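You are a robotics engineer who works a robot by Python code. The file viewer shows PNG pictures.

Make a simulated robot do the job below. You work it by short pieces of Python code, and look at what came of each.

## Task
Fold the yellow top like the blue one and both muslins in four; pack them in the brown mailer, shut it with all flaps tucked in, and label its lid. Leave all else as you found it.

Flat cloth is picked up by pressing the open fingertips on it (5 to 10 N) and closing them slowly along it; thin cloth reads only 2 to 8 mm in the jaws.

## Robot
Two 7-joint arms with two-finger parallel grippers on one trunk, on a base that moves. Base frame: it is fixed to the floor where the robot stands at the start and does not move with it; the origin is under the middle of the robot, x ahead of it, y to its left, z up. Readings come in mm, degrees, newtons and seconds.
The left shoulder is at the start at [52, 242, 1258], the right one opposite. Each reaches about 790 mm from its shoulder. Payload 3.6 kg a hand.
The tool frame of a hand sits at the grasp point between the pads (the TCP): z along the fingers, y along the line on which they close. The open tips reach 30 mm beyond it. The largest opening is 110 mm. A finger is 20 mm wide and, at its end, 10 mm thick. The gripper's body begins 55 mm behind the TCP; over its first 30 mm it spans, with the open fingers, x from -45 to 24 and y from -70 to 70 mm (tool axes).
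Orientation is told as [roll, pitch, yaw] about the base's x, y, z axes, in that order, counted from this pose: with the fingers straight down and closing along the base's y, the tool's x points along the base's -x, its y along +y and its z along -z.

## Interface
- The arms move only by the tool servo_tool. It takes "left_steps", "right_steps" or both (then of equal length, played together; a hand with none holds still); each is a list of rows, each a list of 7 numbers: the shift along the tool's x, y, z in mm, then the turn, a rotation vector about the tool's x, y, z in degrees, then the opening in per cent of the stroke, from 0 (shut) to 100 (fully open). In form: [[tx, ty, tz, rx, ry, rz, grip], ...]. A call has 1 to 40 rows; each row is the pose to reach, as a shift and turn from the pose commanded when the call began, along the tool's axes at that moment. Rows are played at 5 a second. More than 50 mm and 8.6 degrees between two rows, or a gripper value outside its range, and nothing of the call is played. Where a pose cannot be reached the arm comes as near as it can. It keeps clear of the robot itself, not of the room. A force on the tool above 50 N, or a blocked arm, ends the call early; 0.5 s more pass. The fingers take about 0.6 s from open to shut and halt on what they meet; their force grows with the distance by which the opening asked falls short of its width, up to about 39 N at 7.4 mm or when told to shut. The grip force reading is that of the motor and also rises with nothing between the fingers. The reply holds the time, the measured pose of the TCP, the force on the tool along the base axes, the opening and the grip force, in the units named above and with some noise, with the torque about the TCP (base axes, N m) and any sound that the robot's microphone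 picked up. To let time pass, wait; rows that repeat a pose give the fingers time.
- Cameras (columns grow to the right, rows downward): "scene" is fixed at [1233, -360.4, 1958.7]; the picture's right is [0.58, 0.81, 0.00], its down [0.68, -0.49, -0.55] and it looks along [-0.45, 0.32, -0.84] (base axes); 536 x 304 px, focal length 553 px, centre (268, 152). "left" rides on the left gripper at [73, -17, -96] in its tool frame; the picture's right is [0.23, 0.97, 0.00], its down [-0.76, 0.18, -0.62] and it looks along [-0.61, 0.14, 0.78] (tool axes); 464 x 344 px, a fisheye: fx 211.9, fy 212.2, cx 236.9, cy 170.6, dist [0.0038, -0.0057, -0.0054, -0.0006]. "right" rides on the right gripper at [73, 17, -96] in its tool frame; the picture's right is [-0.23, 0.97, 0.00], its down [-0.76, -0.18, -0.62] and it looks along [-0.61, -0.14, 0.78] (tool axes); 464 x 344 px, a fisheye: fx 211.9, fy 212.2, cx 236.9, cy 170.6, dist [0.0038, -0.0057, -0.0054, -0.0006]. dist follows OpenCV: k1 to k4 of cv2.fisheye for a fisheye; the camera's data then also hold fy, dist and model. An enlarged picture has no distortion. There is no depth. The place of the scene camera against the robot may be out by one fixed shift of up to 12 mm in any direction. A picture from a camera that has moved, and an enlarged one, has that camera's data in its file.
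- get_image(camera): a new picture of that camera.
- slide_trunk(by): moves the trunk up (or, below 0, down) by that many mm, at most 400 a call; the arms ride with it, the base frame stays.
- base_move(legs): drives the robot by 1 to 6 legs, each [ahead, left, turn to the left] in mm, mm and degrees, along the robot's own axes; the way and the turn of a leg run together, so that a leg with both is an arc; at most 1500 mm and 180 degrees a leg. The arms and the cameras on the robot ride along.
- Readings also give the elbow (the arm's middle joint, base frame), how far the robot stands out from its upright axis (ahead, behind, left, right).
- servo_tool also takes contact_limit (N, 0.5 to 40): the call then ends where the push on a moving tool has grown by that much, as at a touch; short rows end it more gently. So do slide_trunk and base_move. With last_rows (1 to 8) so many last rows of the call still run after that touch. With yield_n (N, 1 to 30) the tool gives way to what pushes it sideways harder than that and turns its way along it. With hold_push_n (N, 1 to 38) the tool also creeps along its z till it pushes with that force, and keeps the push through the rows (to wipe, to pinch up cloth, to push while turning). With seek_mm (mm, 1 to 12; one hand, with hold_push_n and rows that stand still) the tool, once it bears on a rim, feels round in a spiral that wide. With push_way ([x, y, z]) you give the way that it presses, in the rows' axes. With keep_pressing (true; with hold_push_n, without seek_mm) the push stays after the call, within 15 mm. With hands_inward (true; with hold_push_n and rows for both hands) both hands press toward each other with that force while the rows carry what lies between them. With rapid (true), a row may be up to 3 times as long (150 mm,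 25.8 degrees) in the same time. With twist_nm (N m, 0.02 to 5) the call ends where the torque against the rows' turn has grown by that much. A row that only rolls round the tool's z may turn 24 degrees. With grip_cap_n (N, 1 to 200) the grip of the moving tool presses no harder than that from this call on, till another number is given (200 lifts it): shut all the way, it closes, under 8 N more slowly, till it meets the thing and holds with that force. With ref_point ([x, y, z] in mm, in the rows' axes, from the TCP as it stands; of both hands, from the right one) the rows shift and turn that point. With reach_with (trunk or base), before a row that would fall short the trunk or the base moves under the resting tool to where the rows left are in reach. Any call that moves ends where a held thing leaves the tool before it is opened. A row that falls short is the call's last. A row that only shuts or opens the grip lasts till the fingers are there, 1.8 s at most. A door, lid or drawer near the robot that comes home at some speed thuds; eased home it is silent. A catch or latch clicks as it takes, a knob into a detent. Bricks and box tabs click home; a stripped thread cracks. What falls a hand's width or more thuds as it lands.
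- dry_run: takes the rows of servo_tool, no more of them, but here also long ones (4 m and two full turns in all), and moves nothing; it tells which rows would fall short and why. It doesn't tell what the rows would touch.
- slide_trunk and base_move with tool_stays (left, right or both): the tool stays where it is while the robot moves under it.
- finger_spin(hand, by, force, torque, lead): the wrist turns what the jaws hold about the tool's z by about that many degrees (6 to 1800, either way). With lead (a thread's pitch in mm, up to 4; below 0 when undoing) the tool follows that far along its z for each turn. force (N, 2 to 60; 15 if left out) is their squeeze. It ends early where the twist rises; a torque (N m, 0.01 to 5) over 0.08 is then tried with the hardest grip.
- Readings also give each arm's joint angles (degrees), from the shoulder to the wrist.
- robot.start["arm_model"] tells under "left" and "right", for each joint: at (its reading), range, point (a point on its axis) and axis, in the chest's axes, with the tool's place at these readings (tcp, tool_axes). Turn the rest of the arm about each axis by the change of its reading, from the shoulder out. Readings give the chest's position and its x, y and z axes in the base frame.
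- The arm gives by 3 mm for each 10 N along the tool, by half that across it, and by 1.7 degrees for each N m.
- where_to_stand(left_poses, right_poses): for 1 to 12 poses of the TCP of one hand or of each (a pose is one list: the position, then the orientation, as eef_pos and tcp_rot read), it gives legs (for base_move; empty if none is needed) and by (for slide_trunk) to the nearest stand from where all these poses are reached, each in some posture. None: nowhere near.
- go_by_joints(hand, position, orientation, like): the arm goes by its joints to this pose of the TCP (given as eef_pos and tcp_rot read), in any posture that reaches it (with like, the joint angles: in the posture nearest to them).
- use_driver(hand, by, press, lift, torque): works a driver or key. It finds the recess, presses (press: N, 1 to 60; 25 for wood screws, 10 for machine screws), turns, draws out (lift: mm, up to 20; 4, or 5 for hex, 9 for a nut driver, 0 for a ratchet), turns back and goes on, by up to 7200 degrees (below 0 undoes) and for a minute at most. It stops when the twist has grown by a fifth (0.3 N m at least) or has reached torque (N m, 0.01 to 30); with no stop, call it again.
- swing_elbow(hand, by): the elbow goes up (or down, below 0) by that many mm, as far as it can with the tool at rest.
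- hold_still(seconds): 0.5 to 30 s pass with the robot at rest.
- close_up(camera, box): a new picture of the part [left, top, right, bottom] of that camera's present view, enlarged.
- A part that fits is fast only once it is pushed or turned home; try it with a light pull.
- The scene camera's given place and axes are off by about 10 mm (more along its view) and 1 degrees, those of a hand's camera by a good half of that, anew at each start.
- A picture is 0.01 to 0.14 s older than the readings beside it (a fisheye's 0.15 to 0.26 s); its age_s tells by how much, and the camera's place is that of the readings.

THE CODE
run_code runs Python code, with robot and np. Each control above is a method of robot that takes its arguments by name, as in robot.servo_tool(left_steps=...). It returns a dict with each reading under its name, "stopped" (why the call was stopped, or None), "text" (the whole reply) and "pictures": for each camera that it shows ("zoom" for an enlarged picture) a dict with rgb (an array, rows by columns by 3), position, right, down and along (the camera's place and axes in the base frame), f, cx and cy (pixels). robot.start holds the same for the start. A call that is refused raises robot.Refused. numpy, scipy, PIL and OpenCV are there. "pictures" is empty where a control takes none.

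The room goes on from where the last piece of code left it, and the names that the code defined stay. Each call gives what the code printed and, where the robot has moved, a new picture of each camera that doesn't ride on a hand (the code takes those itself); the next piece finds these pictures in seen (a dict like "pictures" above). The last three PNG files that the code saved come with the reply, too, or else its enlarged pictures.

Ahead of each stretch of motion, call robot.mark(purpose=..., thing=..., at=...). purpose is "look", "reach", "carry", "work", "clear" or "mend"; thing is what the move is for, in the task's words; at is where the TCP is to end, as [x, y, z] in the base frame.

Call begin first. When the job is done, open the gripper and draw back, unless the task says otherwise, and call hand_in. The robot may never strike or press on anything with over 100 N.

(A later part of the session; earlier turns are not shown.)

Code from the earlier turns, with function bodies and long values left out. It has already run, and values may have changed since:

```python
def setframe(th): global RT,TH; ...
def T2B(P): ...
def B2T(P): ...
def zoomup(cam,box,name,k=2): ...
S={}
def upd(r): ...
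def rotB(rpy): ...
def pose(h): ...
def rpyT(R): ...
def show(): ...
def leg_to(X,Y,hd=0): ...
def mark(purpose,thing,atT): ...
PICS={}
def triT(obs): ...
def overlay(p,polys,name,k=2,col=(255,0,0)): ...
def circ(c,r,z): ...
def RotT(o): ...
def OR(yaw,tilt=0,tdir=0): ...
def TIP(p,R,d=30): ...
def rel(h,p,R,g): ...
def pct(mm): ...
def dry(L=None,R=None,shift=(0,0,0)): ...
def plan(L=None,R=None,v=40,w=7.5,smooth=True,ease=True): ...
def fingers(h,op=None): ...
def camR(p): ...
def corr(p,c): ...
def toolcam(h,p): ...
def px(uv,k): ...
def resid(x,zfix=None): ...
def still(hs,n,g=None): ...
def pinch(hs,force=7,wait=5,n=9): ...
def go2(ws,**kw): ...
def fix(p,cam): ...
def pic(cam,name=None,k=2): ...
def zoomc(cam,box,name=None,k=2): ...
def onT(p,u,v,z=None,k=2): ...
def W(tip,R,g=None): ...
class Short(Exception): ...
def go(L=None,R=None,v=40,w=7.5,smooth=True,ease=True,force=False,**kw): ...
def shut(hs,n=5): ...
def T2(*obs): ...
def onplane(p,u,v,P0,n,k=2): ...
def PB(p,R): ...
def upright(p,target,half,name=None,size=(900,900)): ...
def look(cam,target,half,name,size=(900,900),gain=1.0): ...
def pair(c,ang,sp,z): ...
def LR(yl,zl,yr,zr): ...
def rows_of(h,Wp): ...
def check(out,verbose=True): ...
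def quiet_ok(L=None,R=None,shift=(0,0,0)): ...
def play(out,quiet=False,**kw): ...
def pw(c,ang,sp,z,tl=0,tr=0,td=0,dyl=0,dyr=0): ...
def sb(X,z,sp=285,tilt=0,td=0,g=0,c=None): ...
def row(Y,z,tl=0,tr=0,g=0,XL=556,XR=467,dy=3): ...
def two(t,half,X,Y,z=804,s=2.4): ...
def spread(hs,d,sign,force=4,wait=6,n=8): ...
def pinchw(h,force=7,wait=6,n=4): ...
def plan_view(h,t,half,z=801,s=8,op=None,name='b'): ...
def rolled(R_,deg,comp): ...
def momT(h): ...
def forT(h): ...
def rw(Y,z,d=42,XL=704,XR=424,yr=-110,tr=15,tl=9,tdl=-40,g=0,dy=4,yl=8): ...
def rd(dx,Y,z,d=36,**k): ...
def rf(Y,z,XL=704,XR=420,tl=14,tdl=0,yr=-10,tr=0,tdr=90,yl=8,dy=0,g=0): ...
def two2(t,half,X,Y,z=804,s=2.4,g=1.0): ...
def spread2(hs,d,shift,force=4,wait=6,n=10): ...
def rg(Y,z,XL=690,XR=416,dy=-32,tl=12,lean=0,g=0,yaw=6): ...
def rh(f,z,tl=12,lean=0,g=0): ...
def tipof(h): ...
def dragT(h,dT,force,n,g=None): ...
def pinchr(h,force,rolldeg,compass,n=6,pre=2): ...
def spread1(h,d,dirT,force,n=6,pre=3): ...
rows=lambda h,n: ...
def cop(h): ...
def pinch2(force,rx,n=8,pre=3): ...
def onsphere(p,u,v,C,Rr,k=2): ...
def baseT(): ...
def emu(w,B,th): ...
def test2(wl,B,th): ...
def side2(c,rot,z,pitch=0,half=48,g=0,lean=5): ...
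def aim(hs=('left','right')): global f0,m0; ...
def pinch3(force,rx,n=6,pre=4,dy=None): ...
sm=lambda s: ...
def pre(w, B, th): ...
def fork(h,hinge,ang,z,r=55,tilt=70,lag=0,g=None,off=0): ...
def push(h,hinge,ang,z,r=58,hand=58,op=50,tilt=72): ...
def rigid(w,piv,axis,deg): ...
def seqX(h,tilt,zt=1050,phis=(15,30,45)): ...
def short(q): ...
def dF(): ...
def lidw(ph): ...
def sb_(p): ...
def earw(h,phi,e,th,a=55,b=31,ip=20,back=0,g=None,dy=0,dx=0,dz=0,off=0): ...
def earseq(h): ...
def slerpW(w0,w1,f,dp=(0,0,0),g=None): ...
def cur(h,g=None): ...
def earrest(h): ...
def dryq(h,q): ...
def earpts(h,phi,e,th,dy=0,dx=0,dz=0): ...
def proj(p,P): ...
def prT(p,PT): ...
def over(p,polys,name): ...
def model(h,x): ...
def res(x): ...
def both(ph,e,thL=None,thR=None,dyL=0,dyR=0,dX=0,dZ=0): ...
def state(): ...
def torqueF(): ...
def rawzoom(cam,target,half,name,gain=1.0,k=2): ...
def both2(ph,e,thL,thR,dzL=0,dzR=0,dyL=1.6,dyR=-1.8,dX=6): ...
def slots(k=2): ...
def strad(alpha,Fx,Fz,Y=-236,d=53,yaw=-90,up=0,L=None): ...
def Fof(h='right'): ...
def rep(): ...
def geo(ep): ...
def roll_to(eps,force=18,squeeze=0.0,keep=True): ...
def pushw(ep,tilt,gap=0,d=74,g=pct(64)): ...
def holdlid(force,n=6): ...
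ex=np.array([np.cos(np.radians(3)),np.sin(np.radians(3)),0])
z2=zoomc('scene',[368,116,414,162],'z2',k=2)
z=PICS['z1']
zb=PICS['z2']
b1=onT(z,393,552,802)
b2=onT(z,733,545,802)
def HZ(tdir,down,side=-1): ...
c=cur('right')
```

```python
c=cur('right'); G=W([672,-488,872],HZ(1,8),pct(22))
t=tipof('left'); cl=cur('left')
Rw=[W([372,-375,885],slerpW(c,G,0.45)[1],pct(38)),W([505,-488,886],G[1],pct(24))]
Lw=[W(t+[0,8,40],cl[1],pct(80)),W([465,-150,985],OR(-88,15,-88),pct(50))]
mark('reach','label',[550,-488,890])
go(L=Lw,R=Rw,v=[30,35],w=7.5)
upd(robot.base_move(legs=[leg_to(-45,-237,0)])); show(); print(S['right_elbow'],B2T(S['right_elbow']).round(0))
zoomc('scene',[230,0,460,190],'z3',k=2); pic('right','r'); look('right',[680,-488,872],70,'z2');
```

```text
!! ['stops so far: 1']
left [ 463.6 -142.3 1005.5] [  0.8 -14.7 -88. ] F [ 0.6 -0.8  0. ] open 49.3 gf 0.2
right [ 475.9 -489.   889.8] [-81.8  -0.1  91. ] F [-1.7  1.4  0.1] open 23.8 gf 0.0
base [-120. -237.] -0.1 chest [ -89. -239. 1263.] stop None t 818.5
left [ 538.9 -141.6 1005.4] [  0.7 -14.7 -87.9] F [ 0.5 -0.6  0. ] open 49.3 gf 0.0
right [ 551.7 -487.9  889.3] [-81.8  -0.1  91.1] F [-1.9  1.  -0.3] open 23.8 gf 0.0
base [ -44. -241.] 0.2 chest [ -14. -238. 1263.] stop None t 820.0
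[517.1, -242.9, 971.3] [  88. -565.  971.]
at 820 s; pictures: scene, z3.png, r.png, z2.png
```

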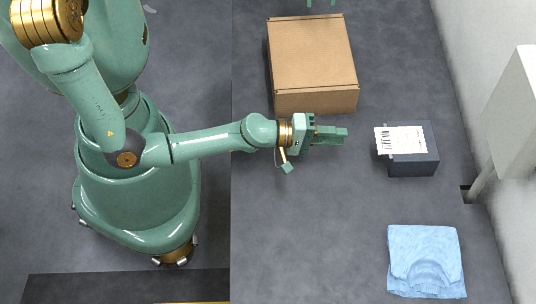

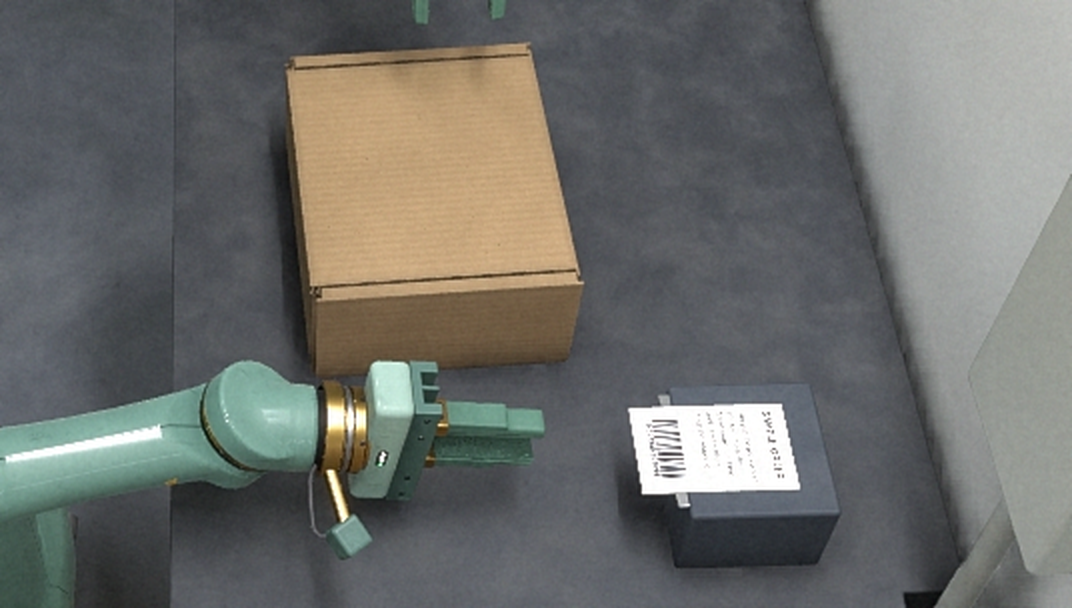

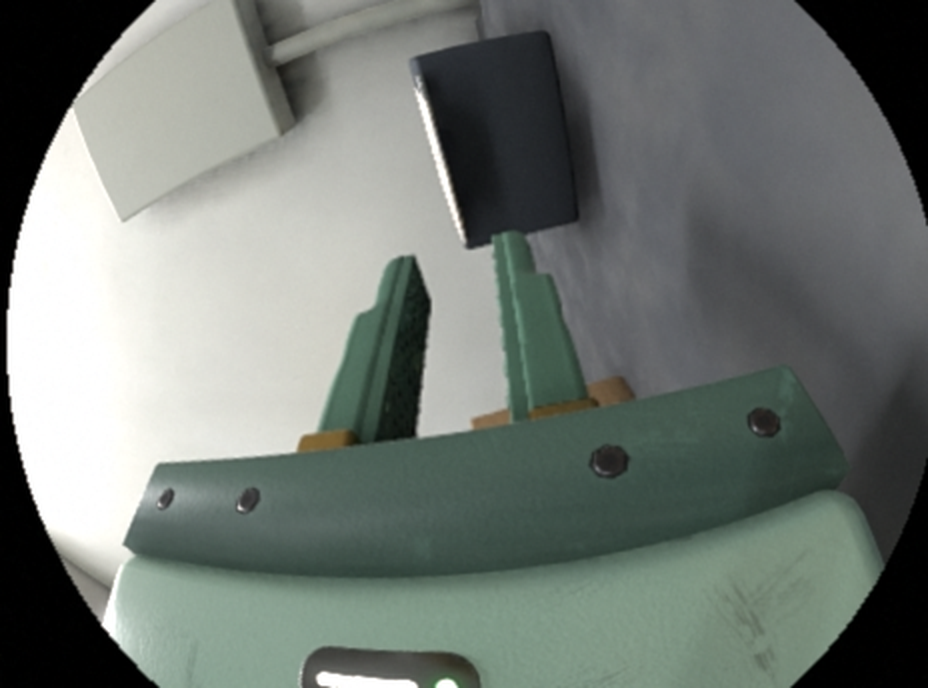

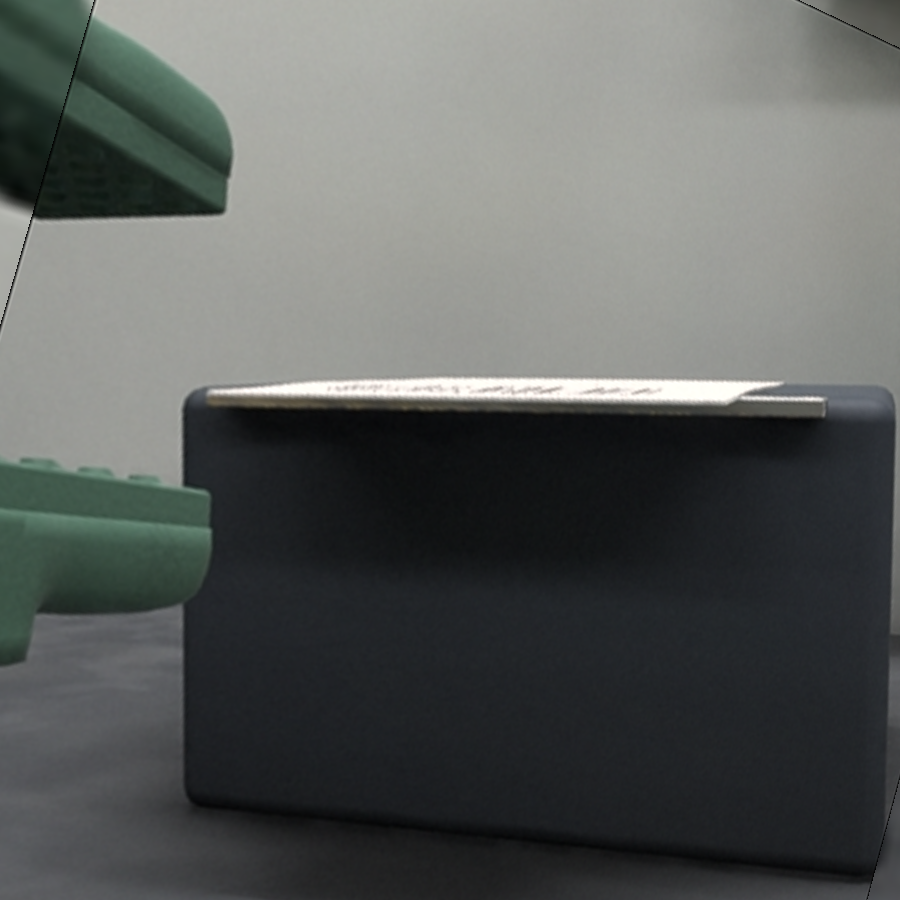

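```python
q=PICS['z2']
print(T2((q,733,404,1),(zb,370,507,2)),T2((q,207,393,1),(zb,312,154,2)),T2((q,783,382,1),(zb,1017,486,2)))
print('bar right end',T2((q,826,399,1),(zb,518,558,2)))
print('cam',B2T(q['position']).round(1),'tip',tipof('right').round(1))
# where the scene camera sees the fingertips, against their readings
z3=PICS['z3']; c=cur('right'); up=-c[1][:,1]
for nm,P in(('upper tip, right corner',tipof('right')+up*12+c[1][:,0]*10),('lower tip, right corner',tipof('right')-up*12+c[1][:,0]*10)):
    print(nm,P.round(1),(2*np.array(prT(z3,P))).round(0),np.array(prT(q,P)).round(0))
zoomc('scene',[320,112,400,160],'z1',k=2);
```

```text
(array([ 652.8, -533.3,  880.4]), array([1.1, 1.1])) (array([ 651.9, -459. ,  881.7]), array([1.3, 1.3])) (array([ 765.1, -532. ,  882.7]), array([0.6, 0.6]))
bar right end (array([ 677.1, -544. ,  880.6]), array([0.8, 0.8]))
cam [ 462.4 -553.8  883.2] tip [ 581.3 -487.4  885. ]
upper tip, right corner [ 583.3 -497.3  896.9] [544. 443.] [237. 225.]
lower tip, right corner [ 579.8 -497.4  873.1] [536. 461.] [223. 492.]
at 820 s; pictures: z1.png
```

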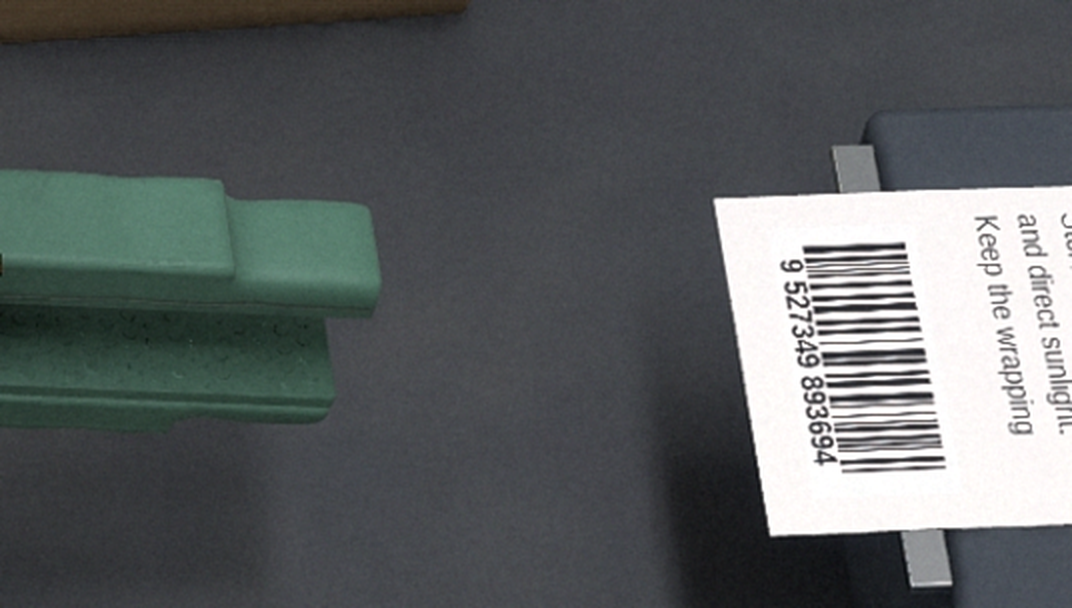

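```python
z1=PICS['z1']
print('disp bottom corner',T2((q,873,877,1),(z,393,552,2)))
P=tipof('right')+up*12+c[1][:,0]*10; print('finger by scene',onT(z1,373,317,P[2]),'read',P.round(1))
P=tipof('right')-up*12+c[1][:,0]*10; print('finger by scene',onT(z1,333,399,P[2]),'read',P.round(1))
for zz in(875,881): print(zz,onT(z1,713,198,zz),onT(z1,770,536,zz),onT(z1,903,531,zz))
mark('reach','label',[628,-492,882])
go(R=[W([658,-492,878],HZ(1,7),pct(22))],v=25)
look('right',[660,-492,878],35,'z2'); zoomc('scene',[355,112,435,160],'z3',k=2);
```

```text
disp bottom corner (array([ 686.6, -552.2,  808.7]), array([0.2, 0.2]))
finger by scene [ 582.6 -493.7  896.9] read [ 583.3 -497.3  896.9]
finger by scene [ 577.7 -495.6  873.1] read [ 579.8 -497.4  873.1]
875 [ 653.  -452.7  875. ] [ 654.3 -528.5  875. ] [ 678.7 -527.8  875. ]
881 [ 651.6 -457.   881. ] [ 652.9 -532.3  881. ] [ 677.1 -531.7  881. ]
!! ['stops so far: 1']
left [ 538.3 -141.6 1005.5] [  0.8 -14.7 -88. ] F [ 0.6 -0.9  0.2] open 49.3 gf 0.1
right [ 628.  -492.4  881.9] [-82.9   0.   91. ] F [-1.5  1.3  0.3] open 23.8 gf 0.1
base [ -45. -241.] 0.2 chest [ -14. -238. 1263.] stop None t 821.6
at 822 s; pictures: scene, z2.png, z3.png
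```

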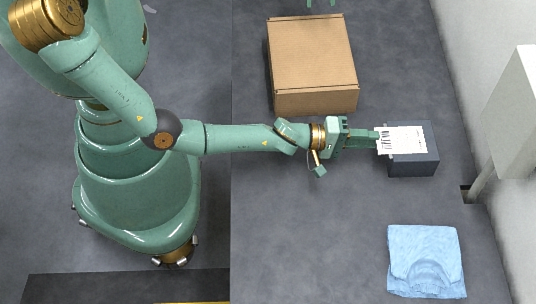

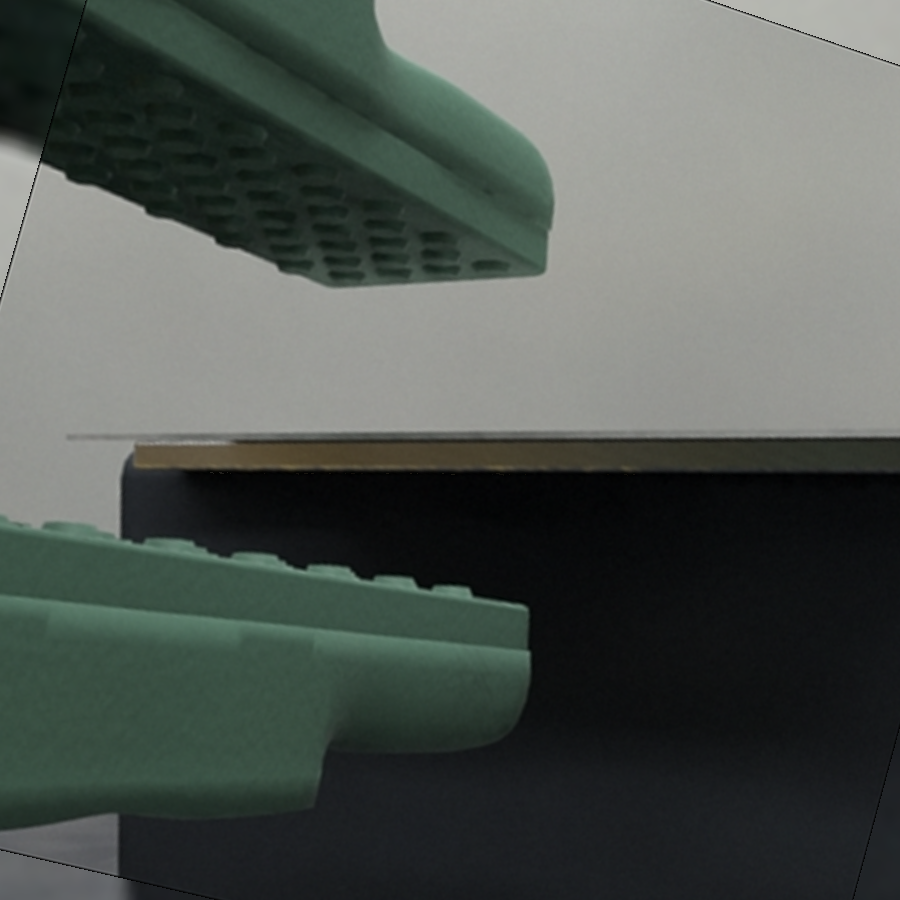

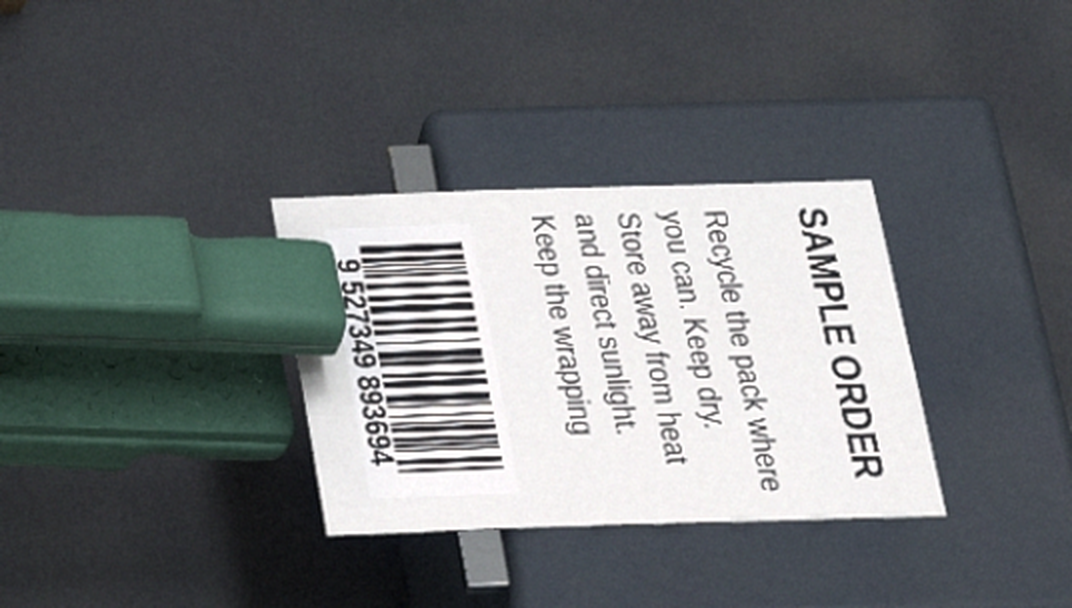

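```python
mark('reach','label',[640,-495,880])
Gw=W([670,-495,878.4],HZ(1,3),pct(10))
go(R=[Gw,(Gw[0],Gw[1],0),(Gw[0],Gw[1],0)],v=8,w=3,ease=False)
fR0=forT('right').copy(); print(momT('right').round(2))
look('right',[672,-492,878],45,'z2'); zoomc('scene',[355,112,435,160],'z3',k=2);
```

```text
!! ['stops so far: 1']
left [ 537.9 -141.3 1005.7] [  0.8 -14.7 -88. ] F [ 0.5 -0.6 -0.1] open 49.3 gf 0.1
right [ 638.4 -494.8  882.1] [-87.6  -0.1  91. ] F [-5.9  3.   3.4] open 0.0 gf 38.8
base [ -45. -241.] 0.2 chest [ -15. -238. 1263.] stop None t 822.3
[ 0.15 -0.19 -0.17]
at 822 s; pictures: scene, z2.png, z3.png
```

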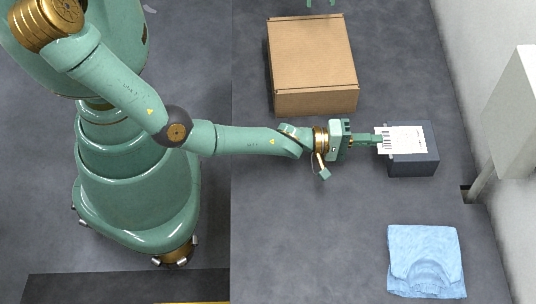

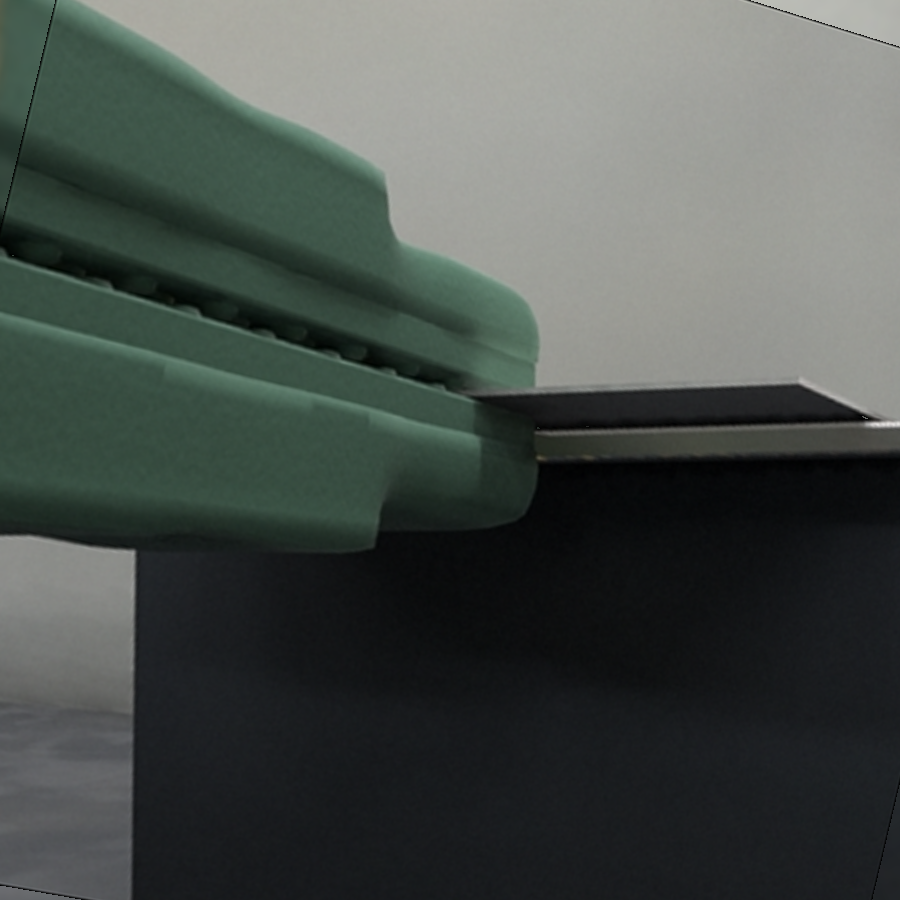

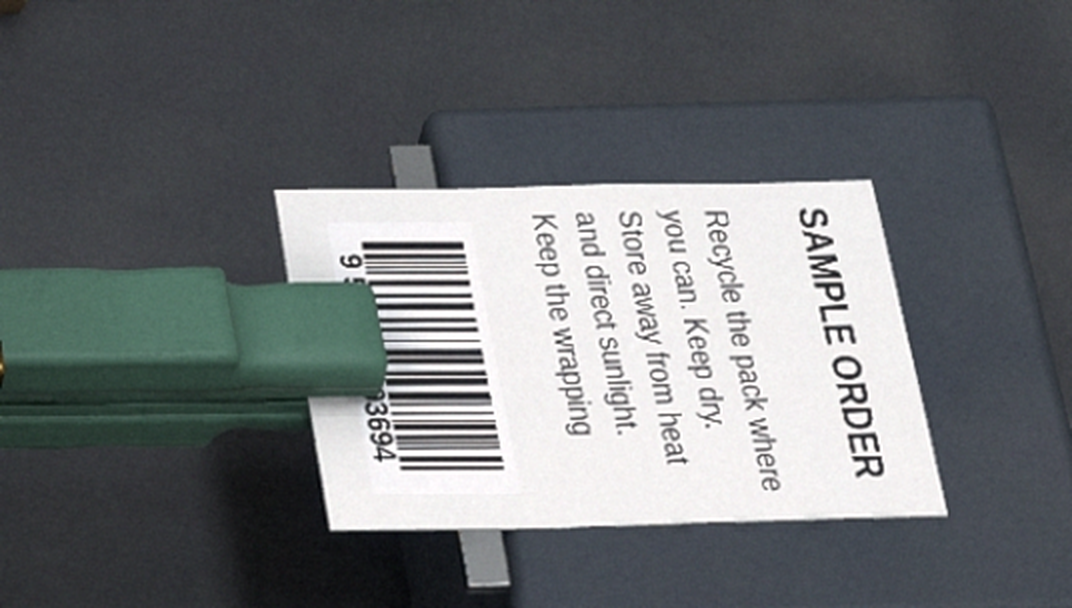

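```python
mark('work','label, peeled off its dispenser',[662,-495,962])
t=tipof('right')
go(R=[W(t+[2,0,8],HZ(1,14),0),W(t+[9,0,27],HZ(1,24),0),W(t+[19,0,55],HZ(1,26),0)],v=7,w=5,contact_limit=14)
print(tipof('right').round(1))
look('right',[720,-492,905],75,'z2'); zoomc('scene',[345,95,445,175],'z3',k=2);
```

```text
!! ['stops so far: 1']
left [ 538.3 -141.5 1005.5] [  0.8 -14.7 -88. ] F [ 0.3 -0.9  0. ] open 49.3 gf 0.0
right [ 662.2 -495.9  947.3] [-63.3  -0.1  90.9] F [-1.   1.1  0.3] open 0.0 gf 39.3
base [ -45. -241.] 0.2 chest [ -14. -238. 1263.] stop None t 826.1
[ 689.  -495.4  933.8]
at 826 s; pictures: scene, z2.png, z3.png
```

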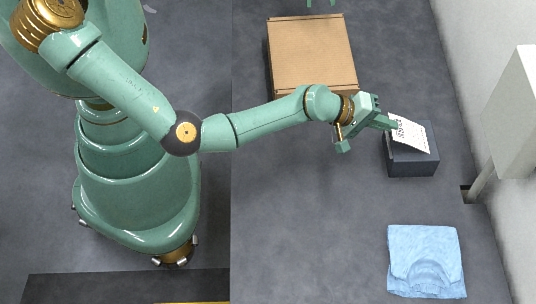

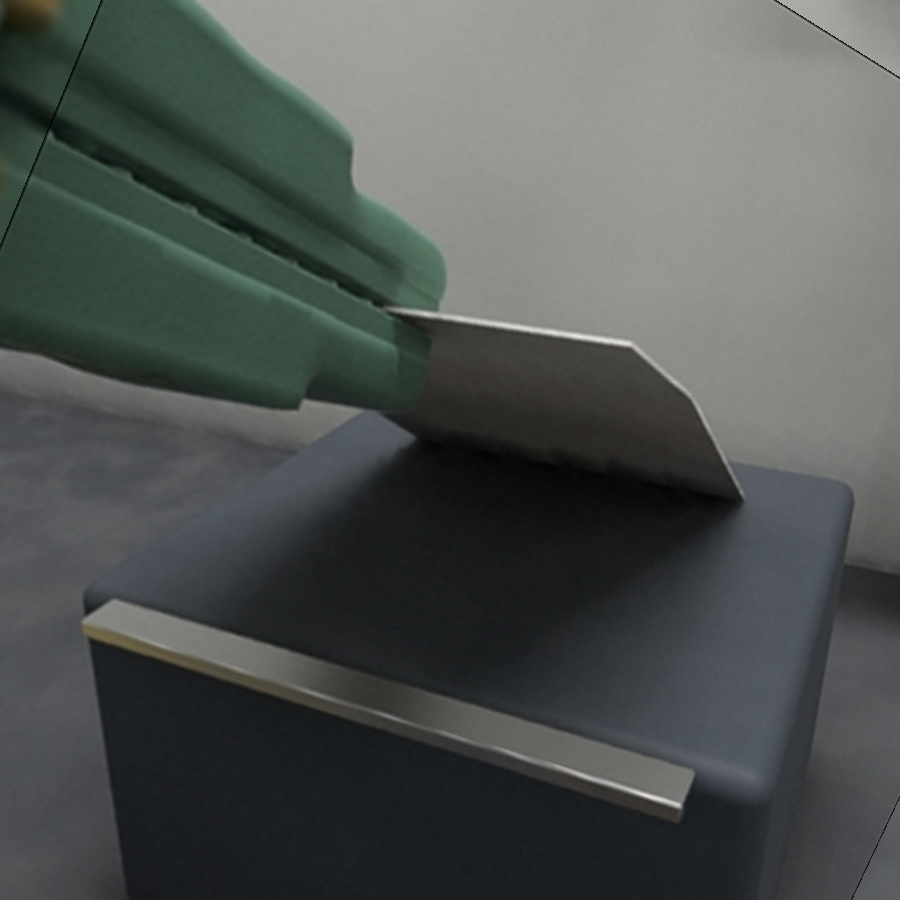

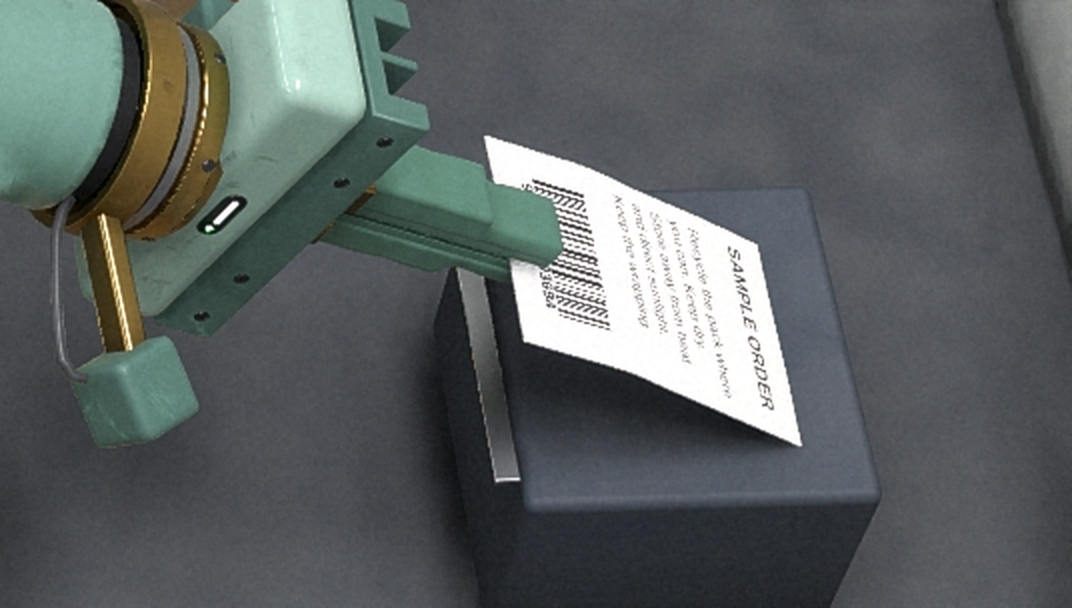

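```python
mark('carry','label',[560,-400,1005])
t=tipof('right')
go(R=[W(t+[0,0,35],HZ(1,22),0),W([590,-410,1000],HZ(2,12),0)],v=[15,35],w=5)
print(tipof('right').round(1))
look('right',tipof('right')+[45,0,-15],75,'z2'); zoomc('scene',[310,20,440,130],'z3',k=2);
```

```text
!! ['stops so far: 1']
left [ 538.4 -141.5 1005.5] [  0.8 -14.7 -88. ] F [ 0.4 -0.6 -0.1] open 49.3 gf 0.1
right [ 561.1 -411.4 1005.2] [-78.3   0.3  91.9] F [-1.5  1.   0. ] open 0.0 gf 38.7
base [ -45. -241.] 0.2 chest [ -14. -238. 1263.] stop None t 828.2
[ 590.4 -410.4  999.1]
at 828 s; pictures: scene, z2.png, z3.png
```

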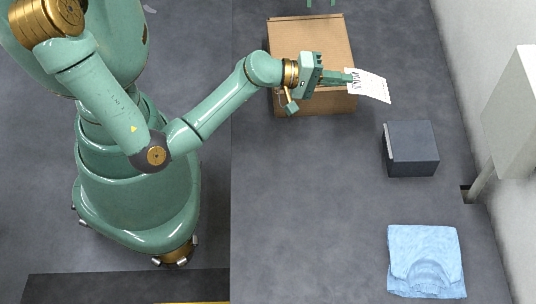

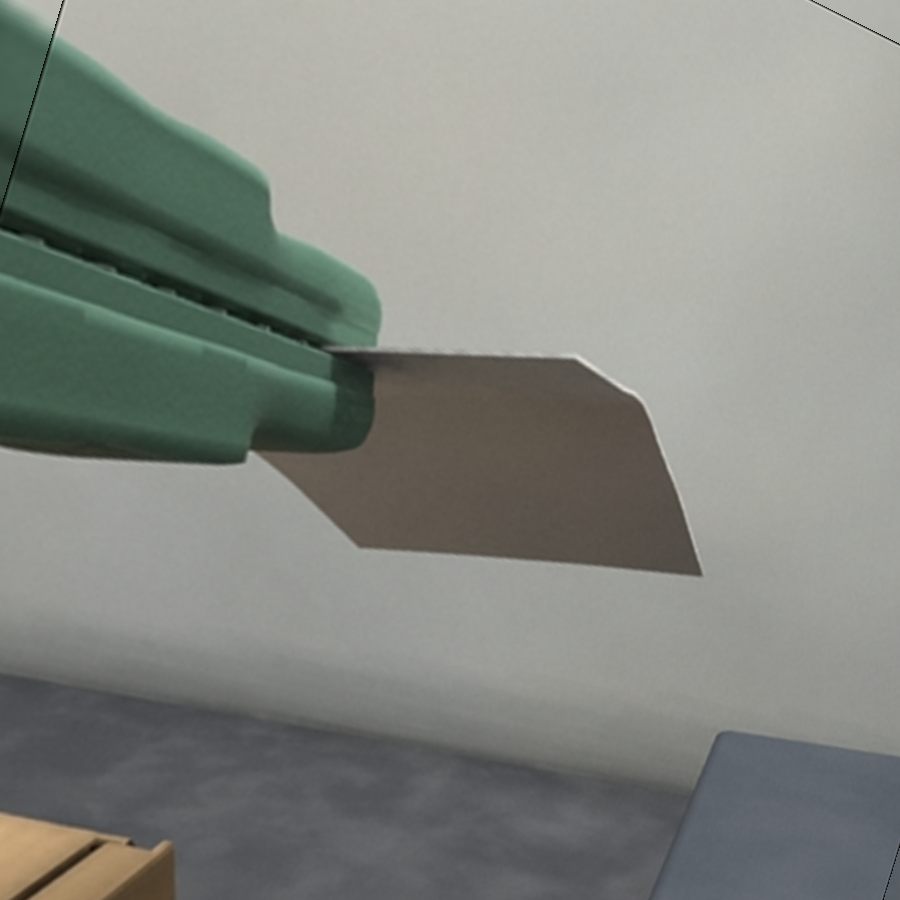

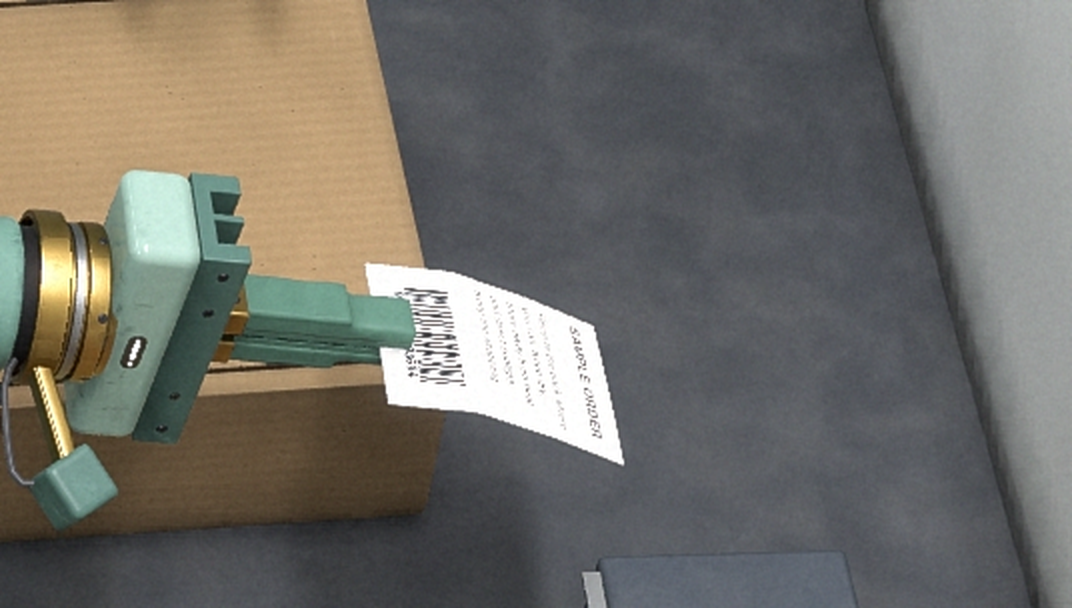

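```python
q=PICS['z2']; z3=PICS['z3']; t=tipof('right')
pts={'farR':((703,575),(624,464)),'farL':((358,547),(594,325)),'nearR':((578,356),(388,403)),'kinkR':((643,402),(478,414))}
LP={}
for k_,(a,b) in pts.items():
    P,res=T2((q,a[0],a[1],1),(z3,b[0],b[1],2)); LP[k_]=P; print(k_,P,(P-t).round(1),res)
zl=zoomc('scene',[255,5,365,120],'z1',k=2)
```

```text
farR [ 679.6 -445.4  956.4] [ 89.2 -35.  -42.7] [0.1 0.1]
farL [ 677.1 -371.   956.4] [ 86.7  39.4 -42.7] [0.2 0.2]
nearR [ 577.  -448.6 1002. ] [-13.4 -38.2   2.9] [0.2 0.2]
kinkR [ 613.8 -447.8  994.4] [ 23.4 -37.4  -4.7] [0.5 0.5]
at 828 s; pictures: z1.png
```

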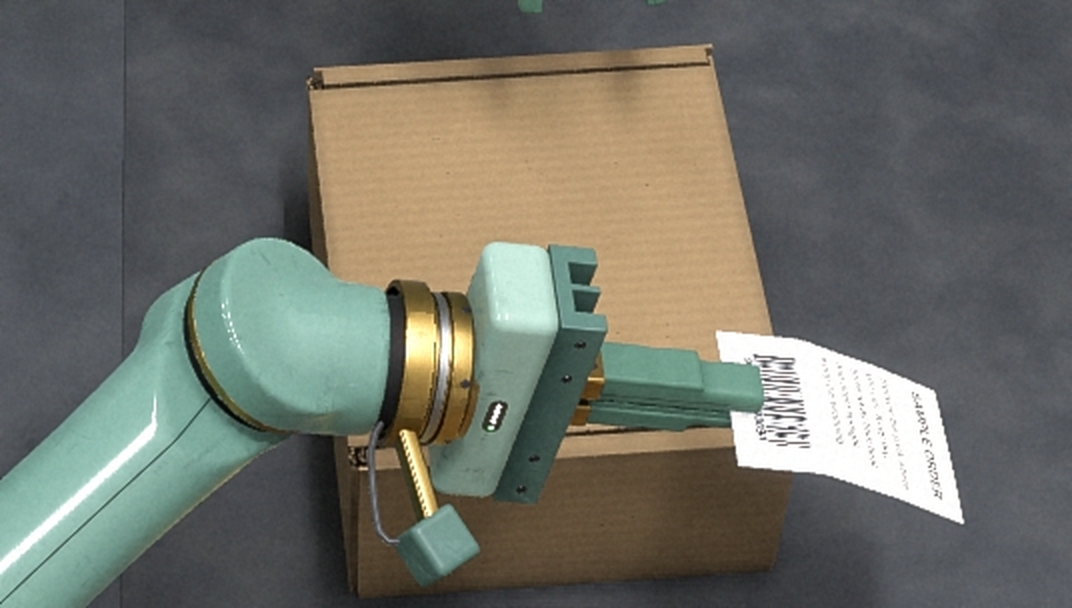

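```python
a=onT(zl,315,69,900); b=onT(zl,713,45,900); c_=onT(zl,357,466,900); print(a,b,c_)
yawB=(np.degrees(np.arctan2(b[1]-a[1],b[0]-a[0]))+np.degrees(np.arctan2(c_[0]-a[0],a[1]-c_[1])))/2
CL=(b+c_)/2+[-1,-1.5,0]; print('lid centre',CL.round(1),'yaw',round(yawB,1),np.degrees(np.arctan2(b[1]-a[1],b[0]-a[0])).round(1))
eL_=np.array([np.cos(np.radians(yawB)),np.sin(np.radians(yawB)),0])
def lab(x,z,y=0): return np.array([CL[0],CL[1],0])+eL_*x+np.array([-eL_[1],eL_[0],0])*y+[0,0,z]
RL=OR(180+yawB,15,yawB)
Rw=[W([515,-320,995],HZ(yawB,11),0),W(lab(56-89,957),HZ(yawB,10),0)]
Lw=[W([560,-140,990],slerpW(cur('left'),W([0,0,0],RL),0.5)[1],pct(40)),W([575,-150,985],RL,pct(30))]
Rw2=Rw+[W(lab(-42,920),HZ(yawB,11),0)]*2; Lw2=Lw+[W(lab(45,940,20),RL),W(lab(40,897),RL)]
print(short(quiet_ok(Lw2,Rw2)))
mark('carry','label',Rw[-1][0])
go(L=Lw,R=Rw,v=[32,24],w=7.5)
look('right',tipof('right')+[45,0,-25],85,'z2'); zoomc('scene',[245,0,365,120],'z3',k=2); pic('left','l');
```

```text
[ 406.3 -103.7  900. ] [610.1 -90.5 900. ] [ 421.5 -362.8  900. ]
lid centre [ 514.8 -228.2  900. ] yaw 3.5 3.7
ok
!! ['stops so far: 1']
left [ 567.2 -150.3 1014.1] [-1.000e-01  1.510e+01 -1.766e+02] F [ 0.3 -0.2  0.1] open 31.4 gf 0.2
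right [ 450.9 -231.6  962.6] [-79.6  -0.1  93.7] F [-1.5  0.9  0. ] open 0.0 gf 38.7
base [ -45. -241.] 0.2 chest [ -14. -238. 1263.] stop None t 831.5
at 832 s; pictures: scene, z2.png, z3.png, l.png
```

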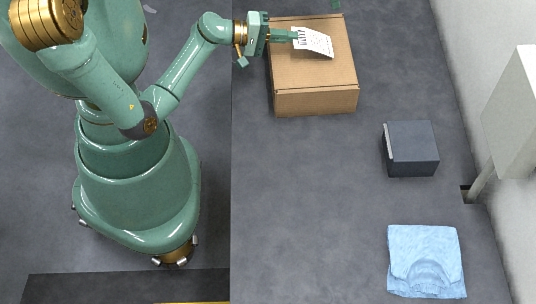

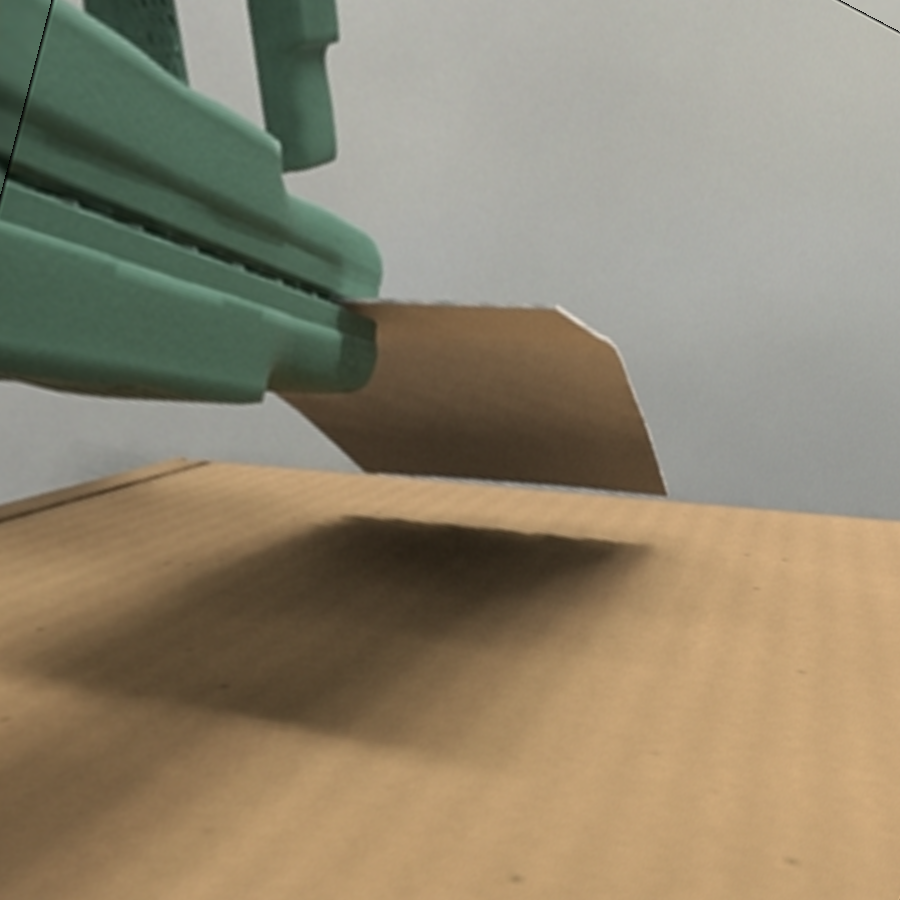

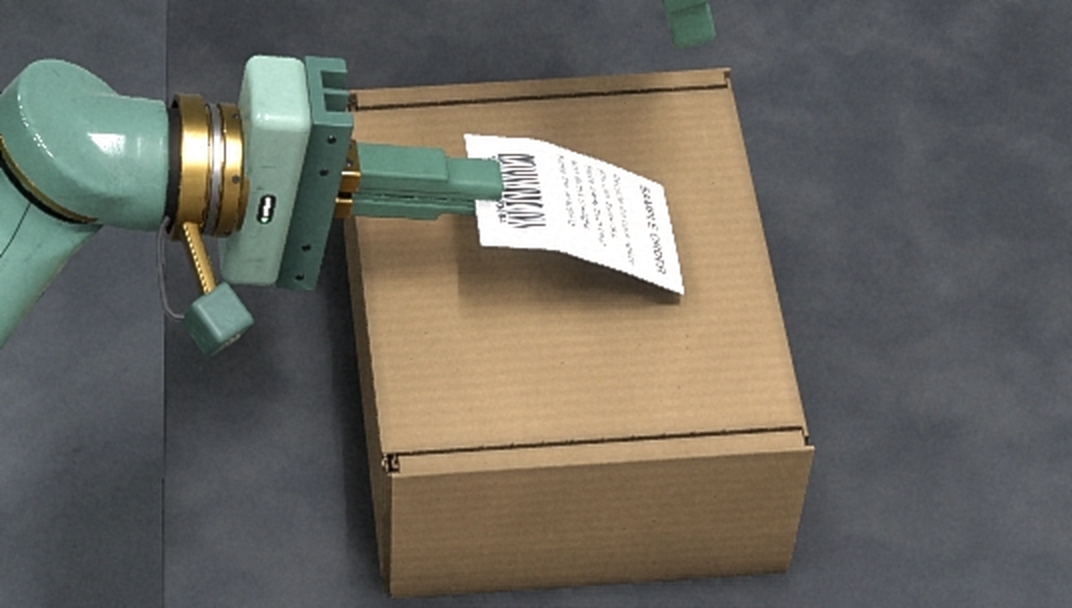

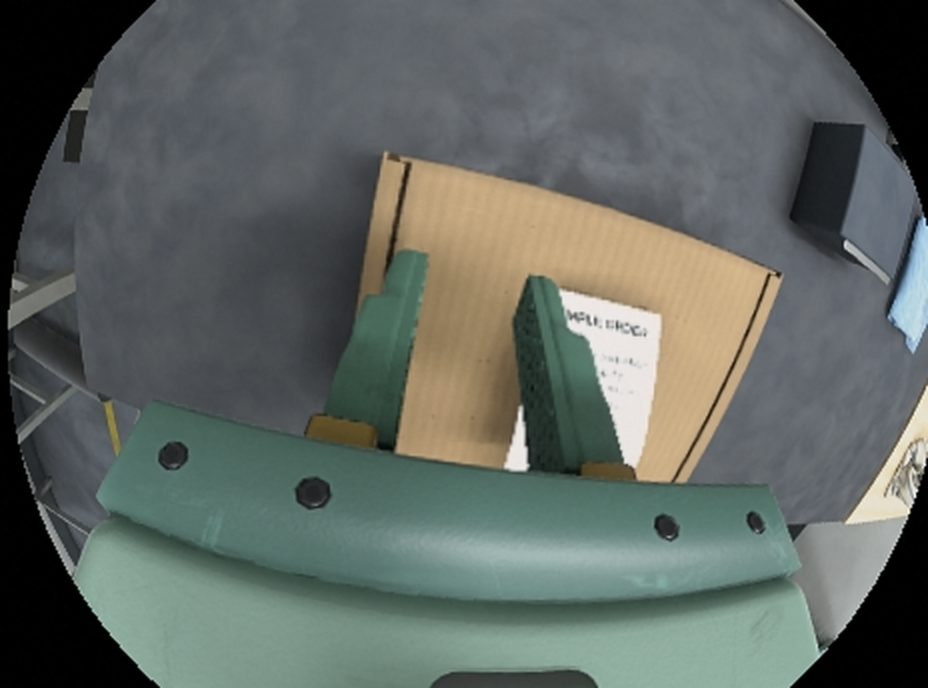

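```python
q=PICS['z2']; z3=PICS['z3']; pl=PICS['l']
print('far right',T2((q,667,495,1),(z3,683,294,2)),'far left',T2((q,365,472,1),(z3,648,179,2)))
print('left cam: label far right',onT(pl,661,314,910),'box corners',onT(pl,385,152,896),onT(pl,781,272,896),' scene',onT(z3,728,68,900),onT(z3,814,447,900))
t=tipof('right')
Rw=[W(t+[0,0,-13],HZ(yawB,10),0),W(t-3.5*eL_+[0,0,-24],HZ(yawB,10),0),W(t-6.5*eL_+[0,0,-35],HZ(yawB,10),0)]
Lw=[W(lab(50,972,50),RL,pct(30)),W(lab(44,952,15),RL,pct(30)),W(lab(41,928,0),RL,pct(30))]
mark('carry','label',Rw[-1][0])
go(L=Lw,R=Rw,v=[14,14,12],w=5)
look('right',tipof('right')+[45,0,-15],75,'z2'); zoomc('scene',[245,0,365,120],'z3',k=2); pic('left','l');
```

```text
far right (array([ 568.8, -263.8,  916.7]), array([2., 2.])) far left (array([ 556.6, -192.9,  920.6]), array([1., 1.]))
left cam: label far right [ 567.5 -268.2  910. ] box corners [607.3 -98.9 896. ] [ 621.  -360.1  896. ]  scene [608.5 -90.1 900. ] [ 626.6 -351.4  900. ]
!! ['stops so far: 1']
left [ 548.  -226.   957.3] [   0.    14.9 -176.5] F [ 0.7 -0.3  0.2] open 31.4 gf 0.0
right [ 444.8 -231.7  927.3] [-80.1   0.   93.7] F [-1.8  1.3  0. ] open 0.0 gf 38.6
base [ -45. -241.] 0.2 chest [ -14. -238. 1263.] stop None t 833.6
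at 834 s; pictures: scene, z2.png, z3.png, l.png
```

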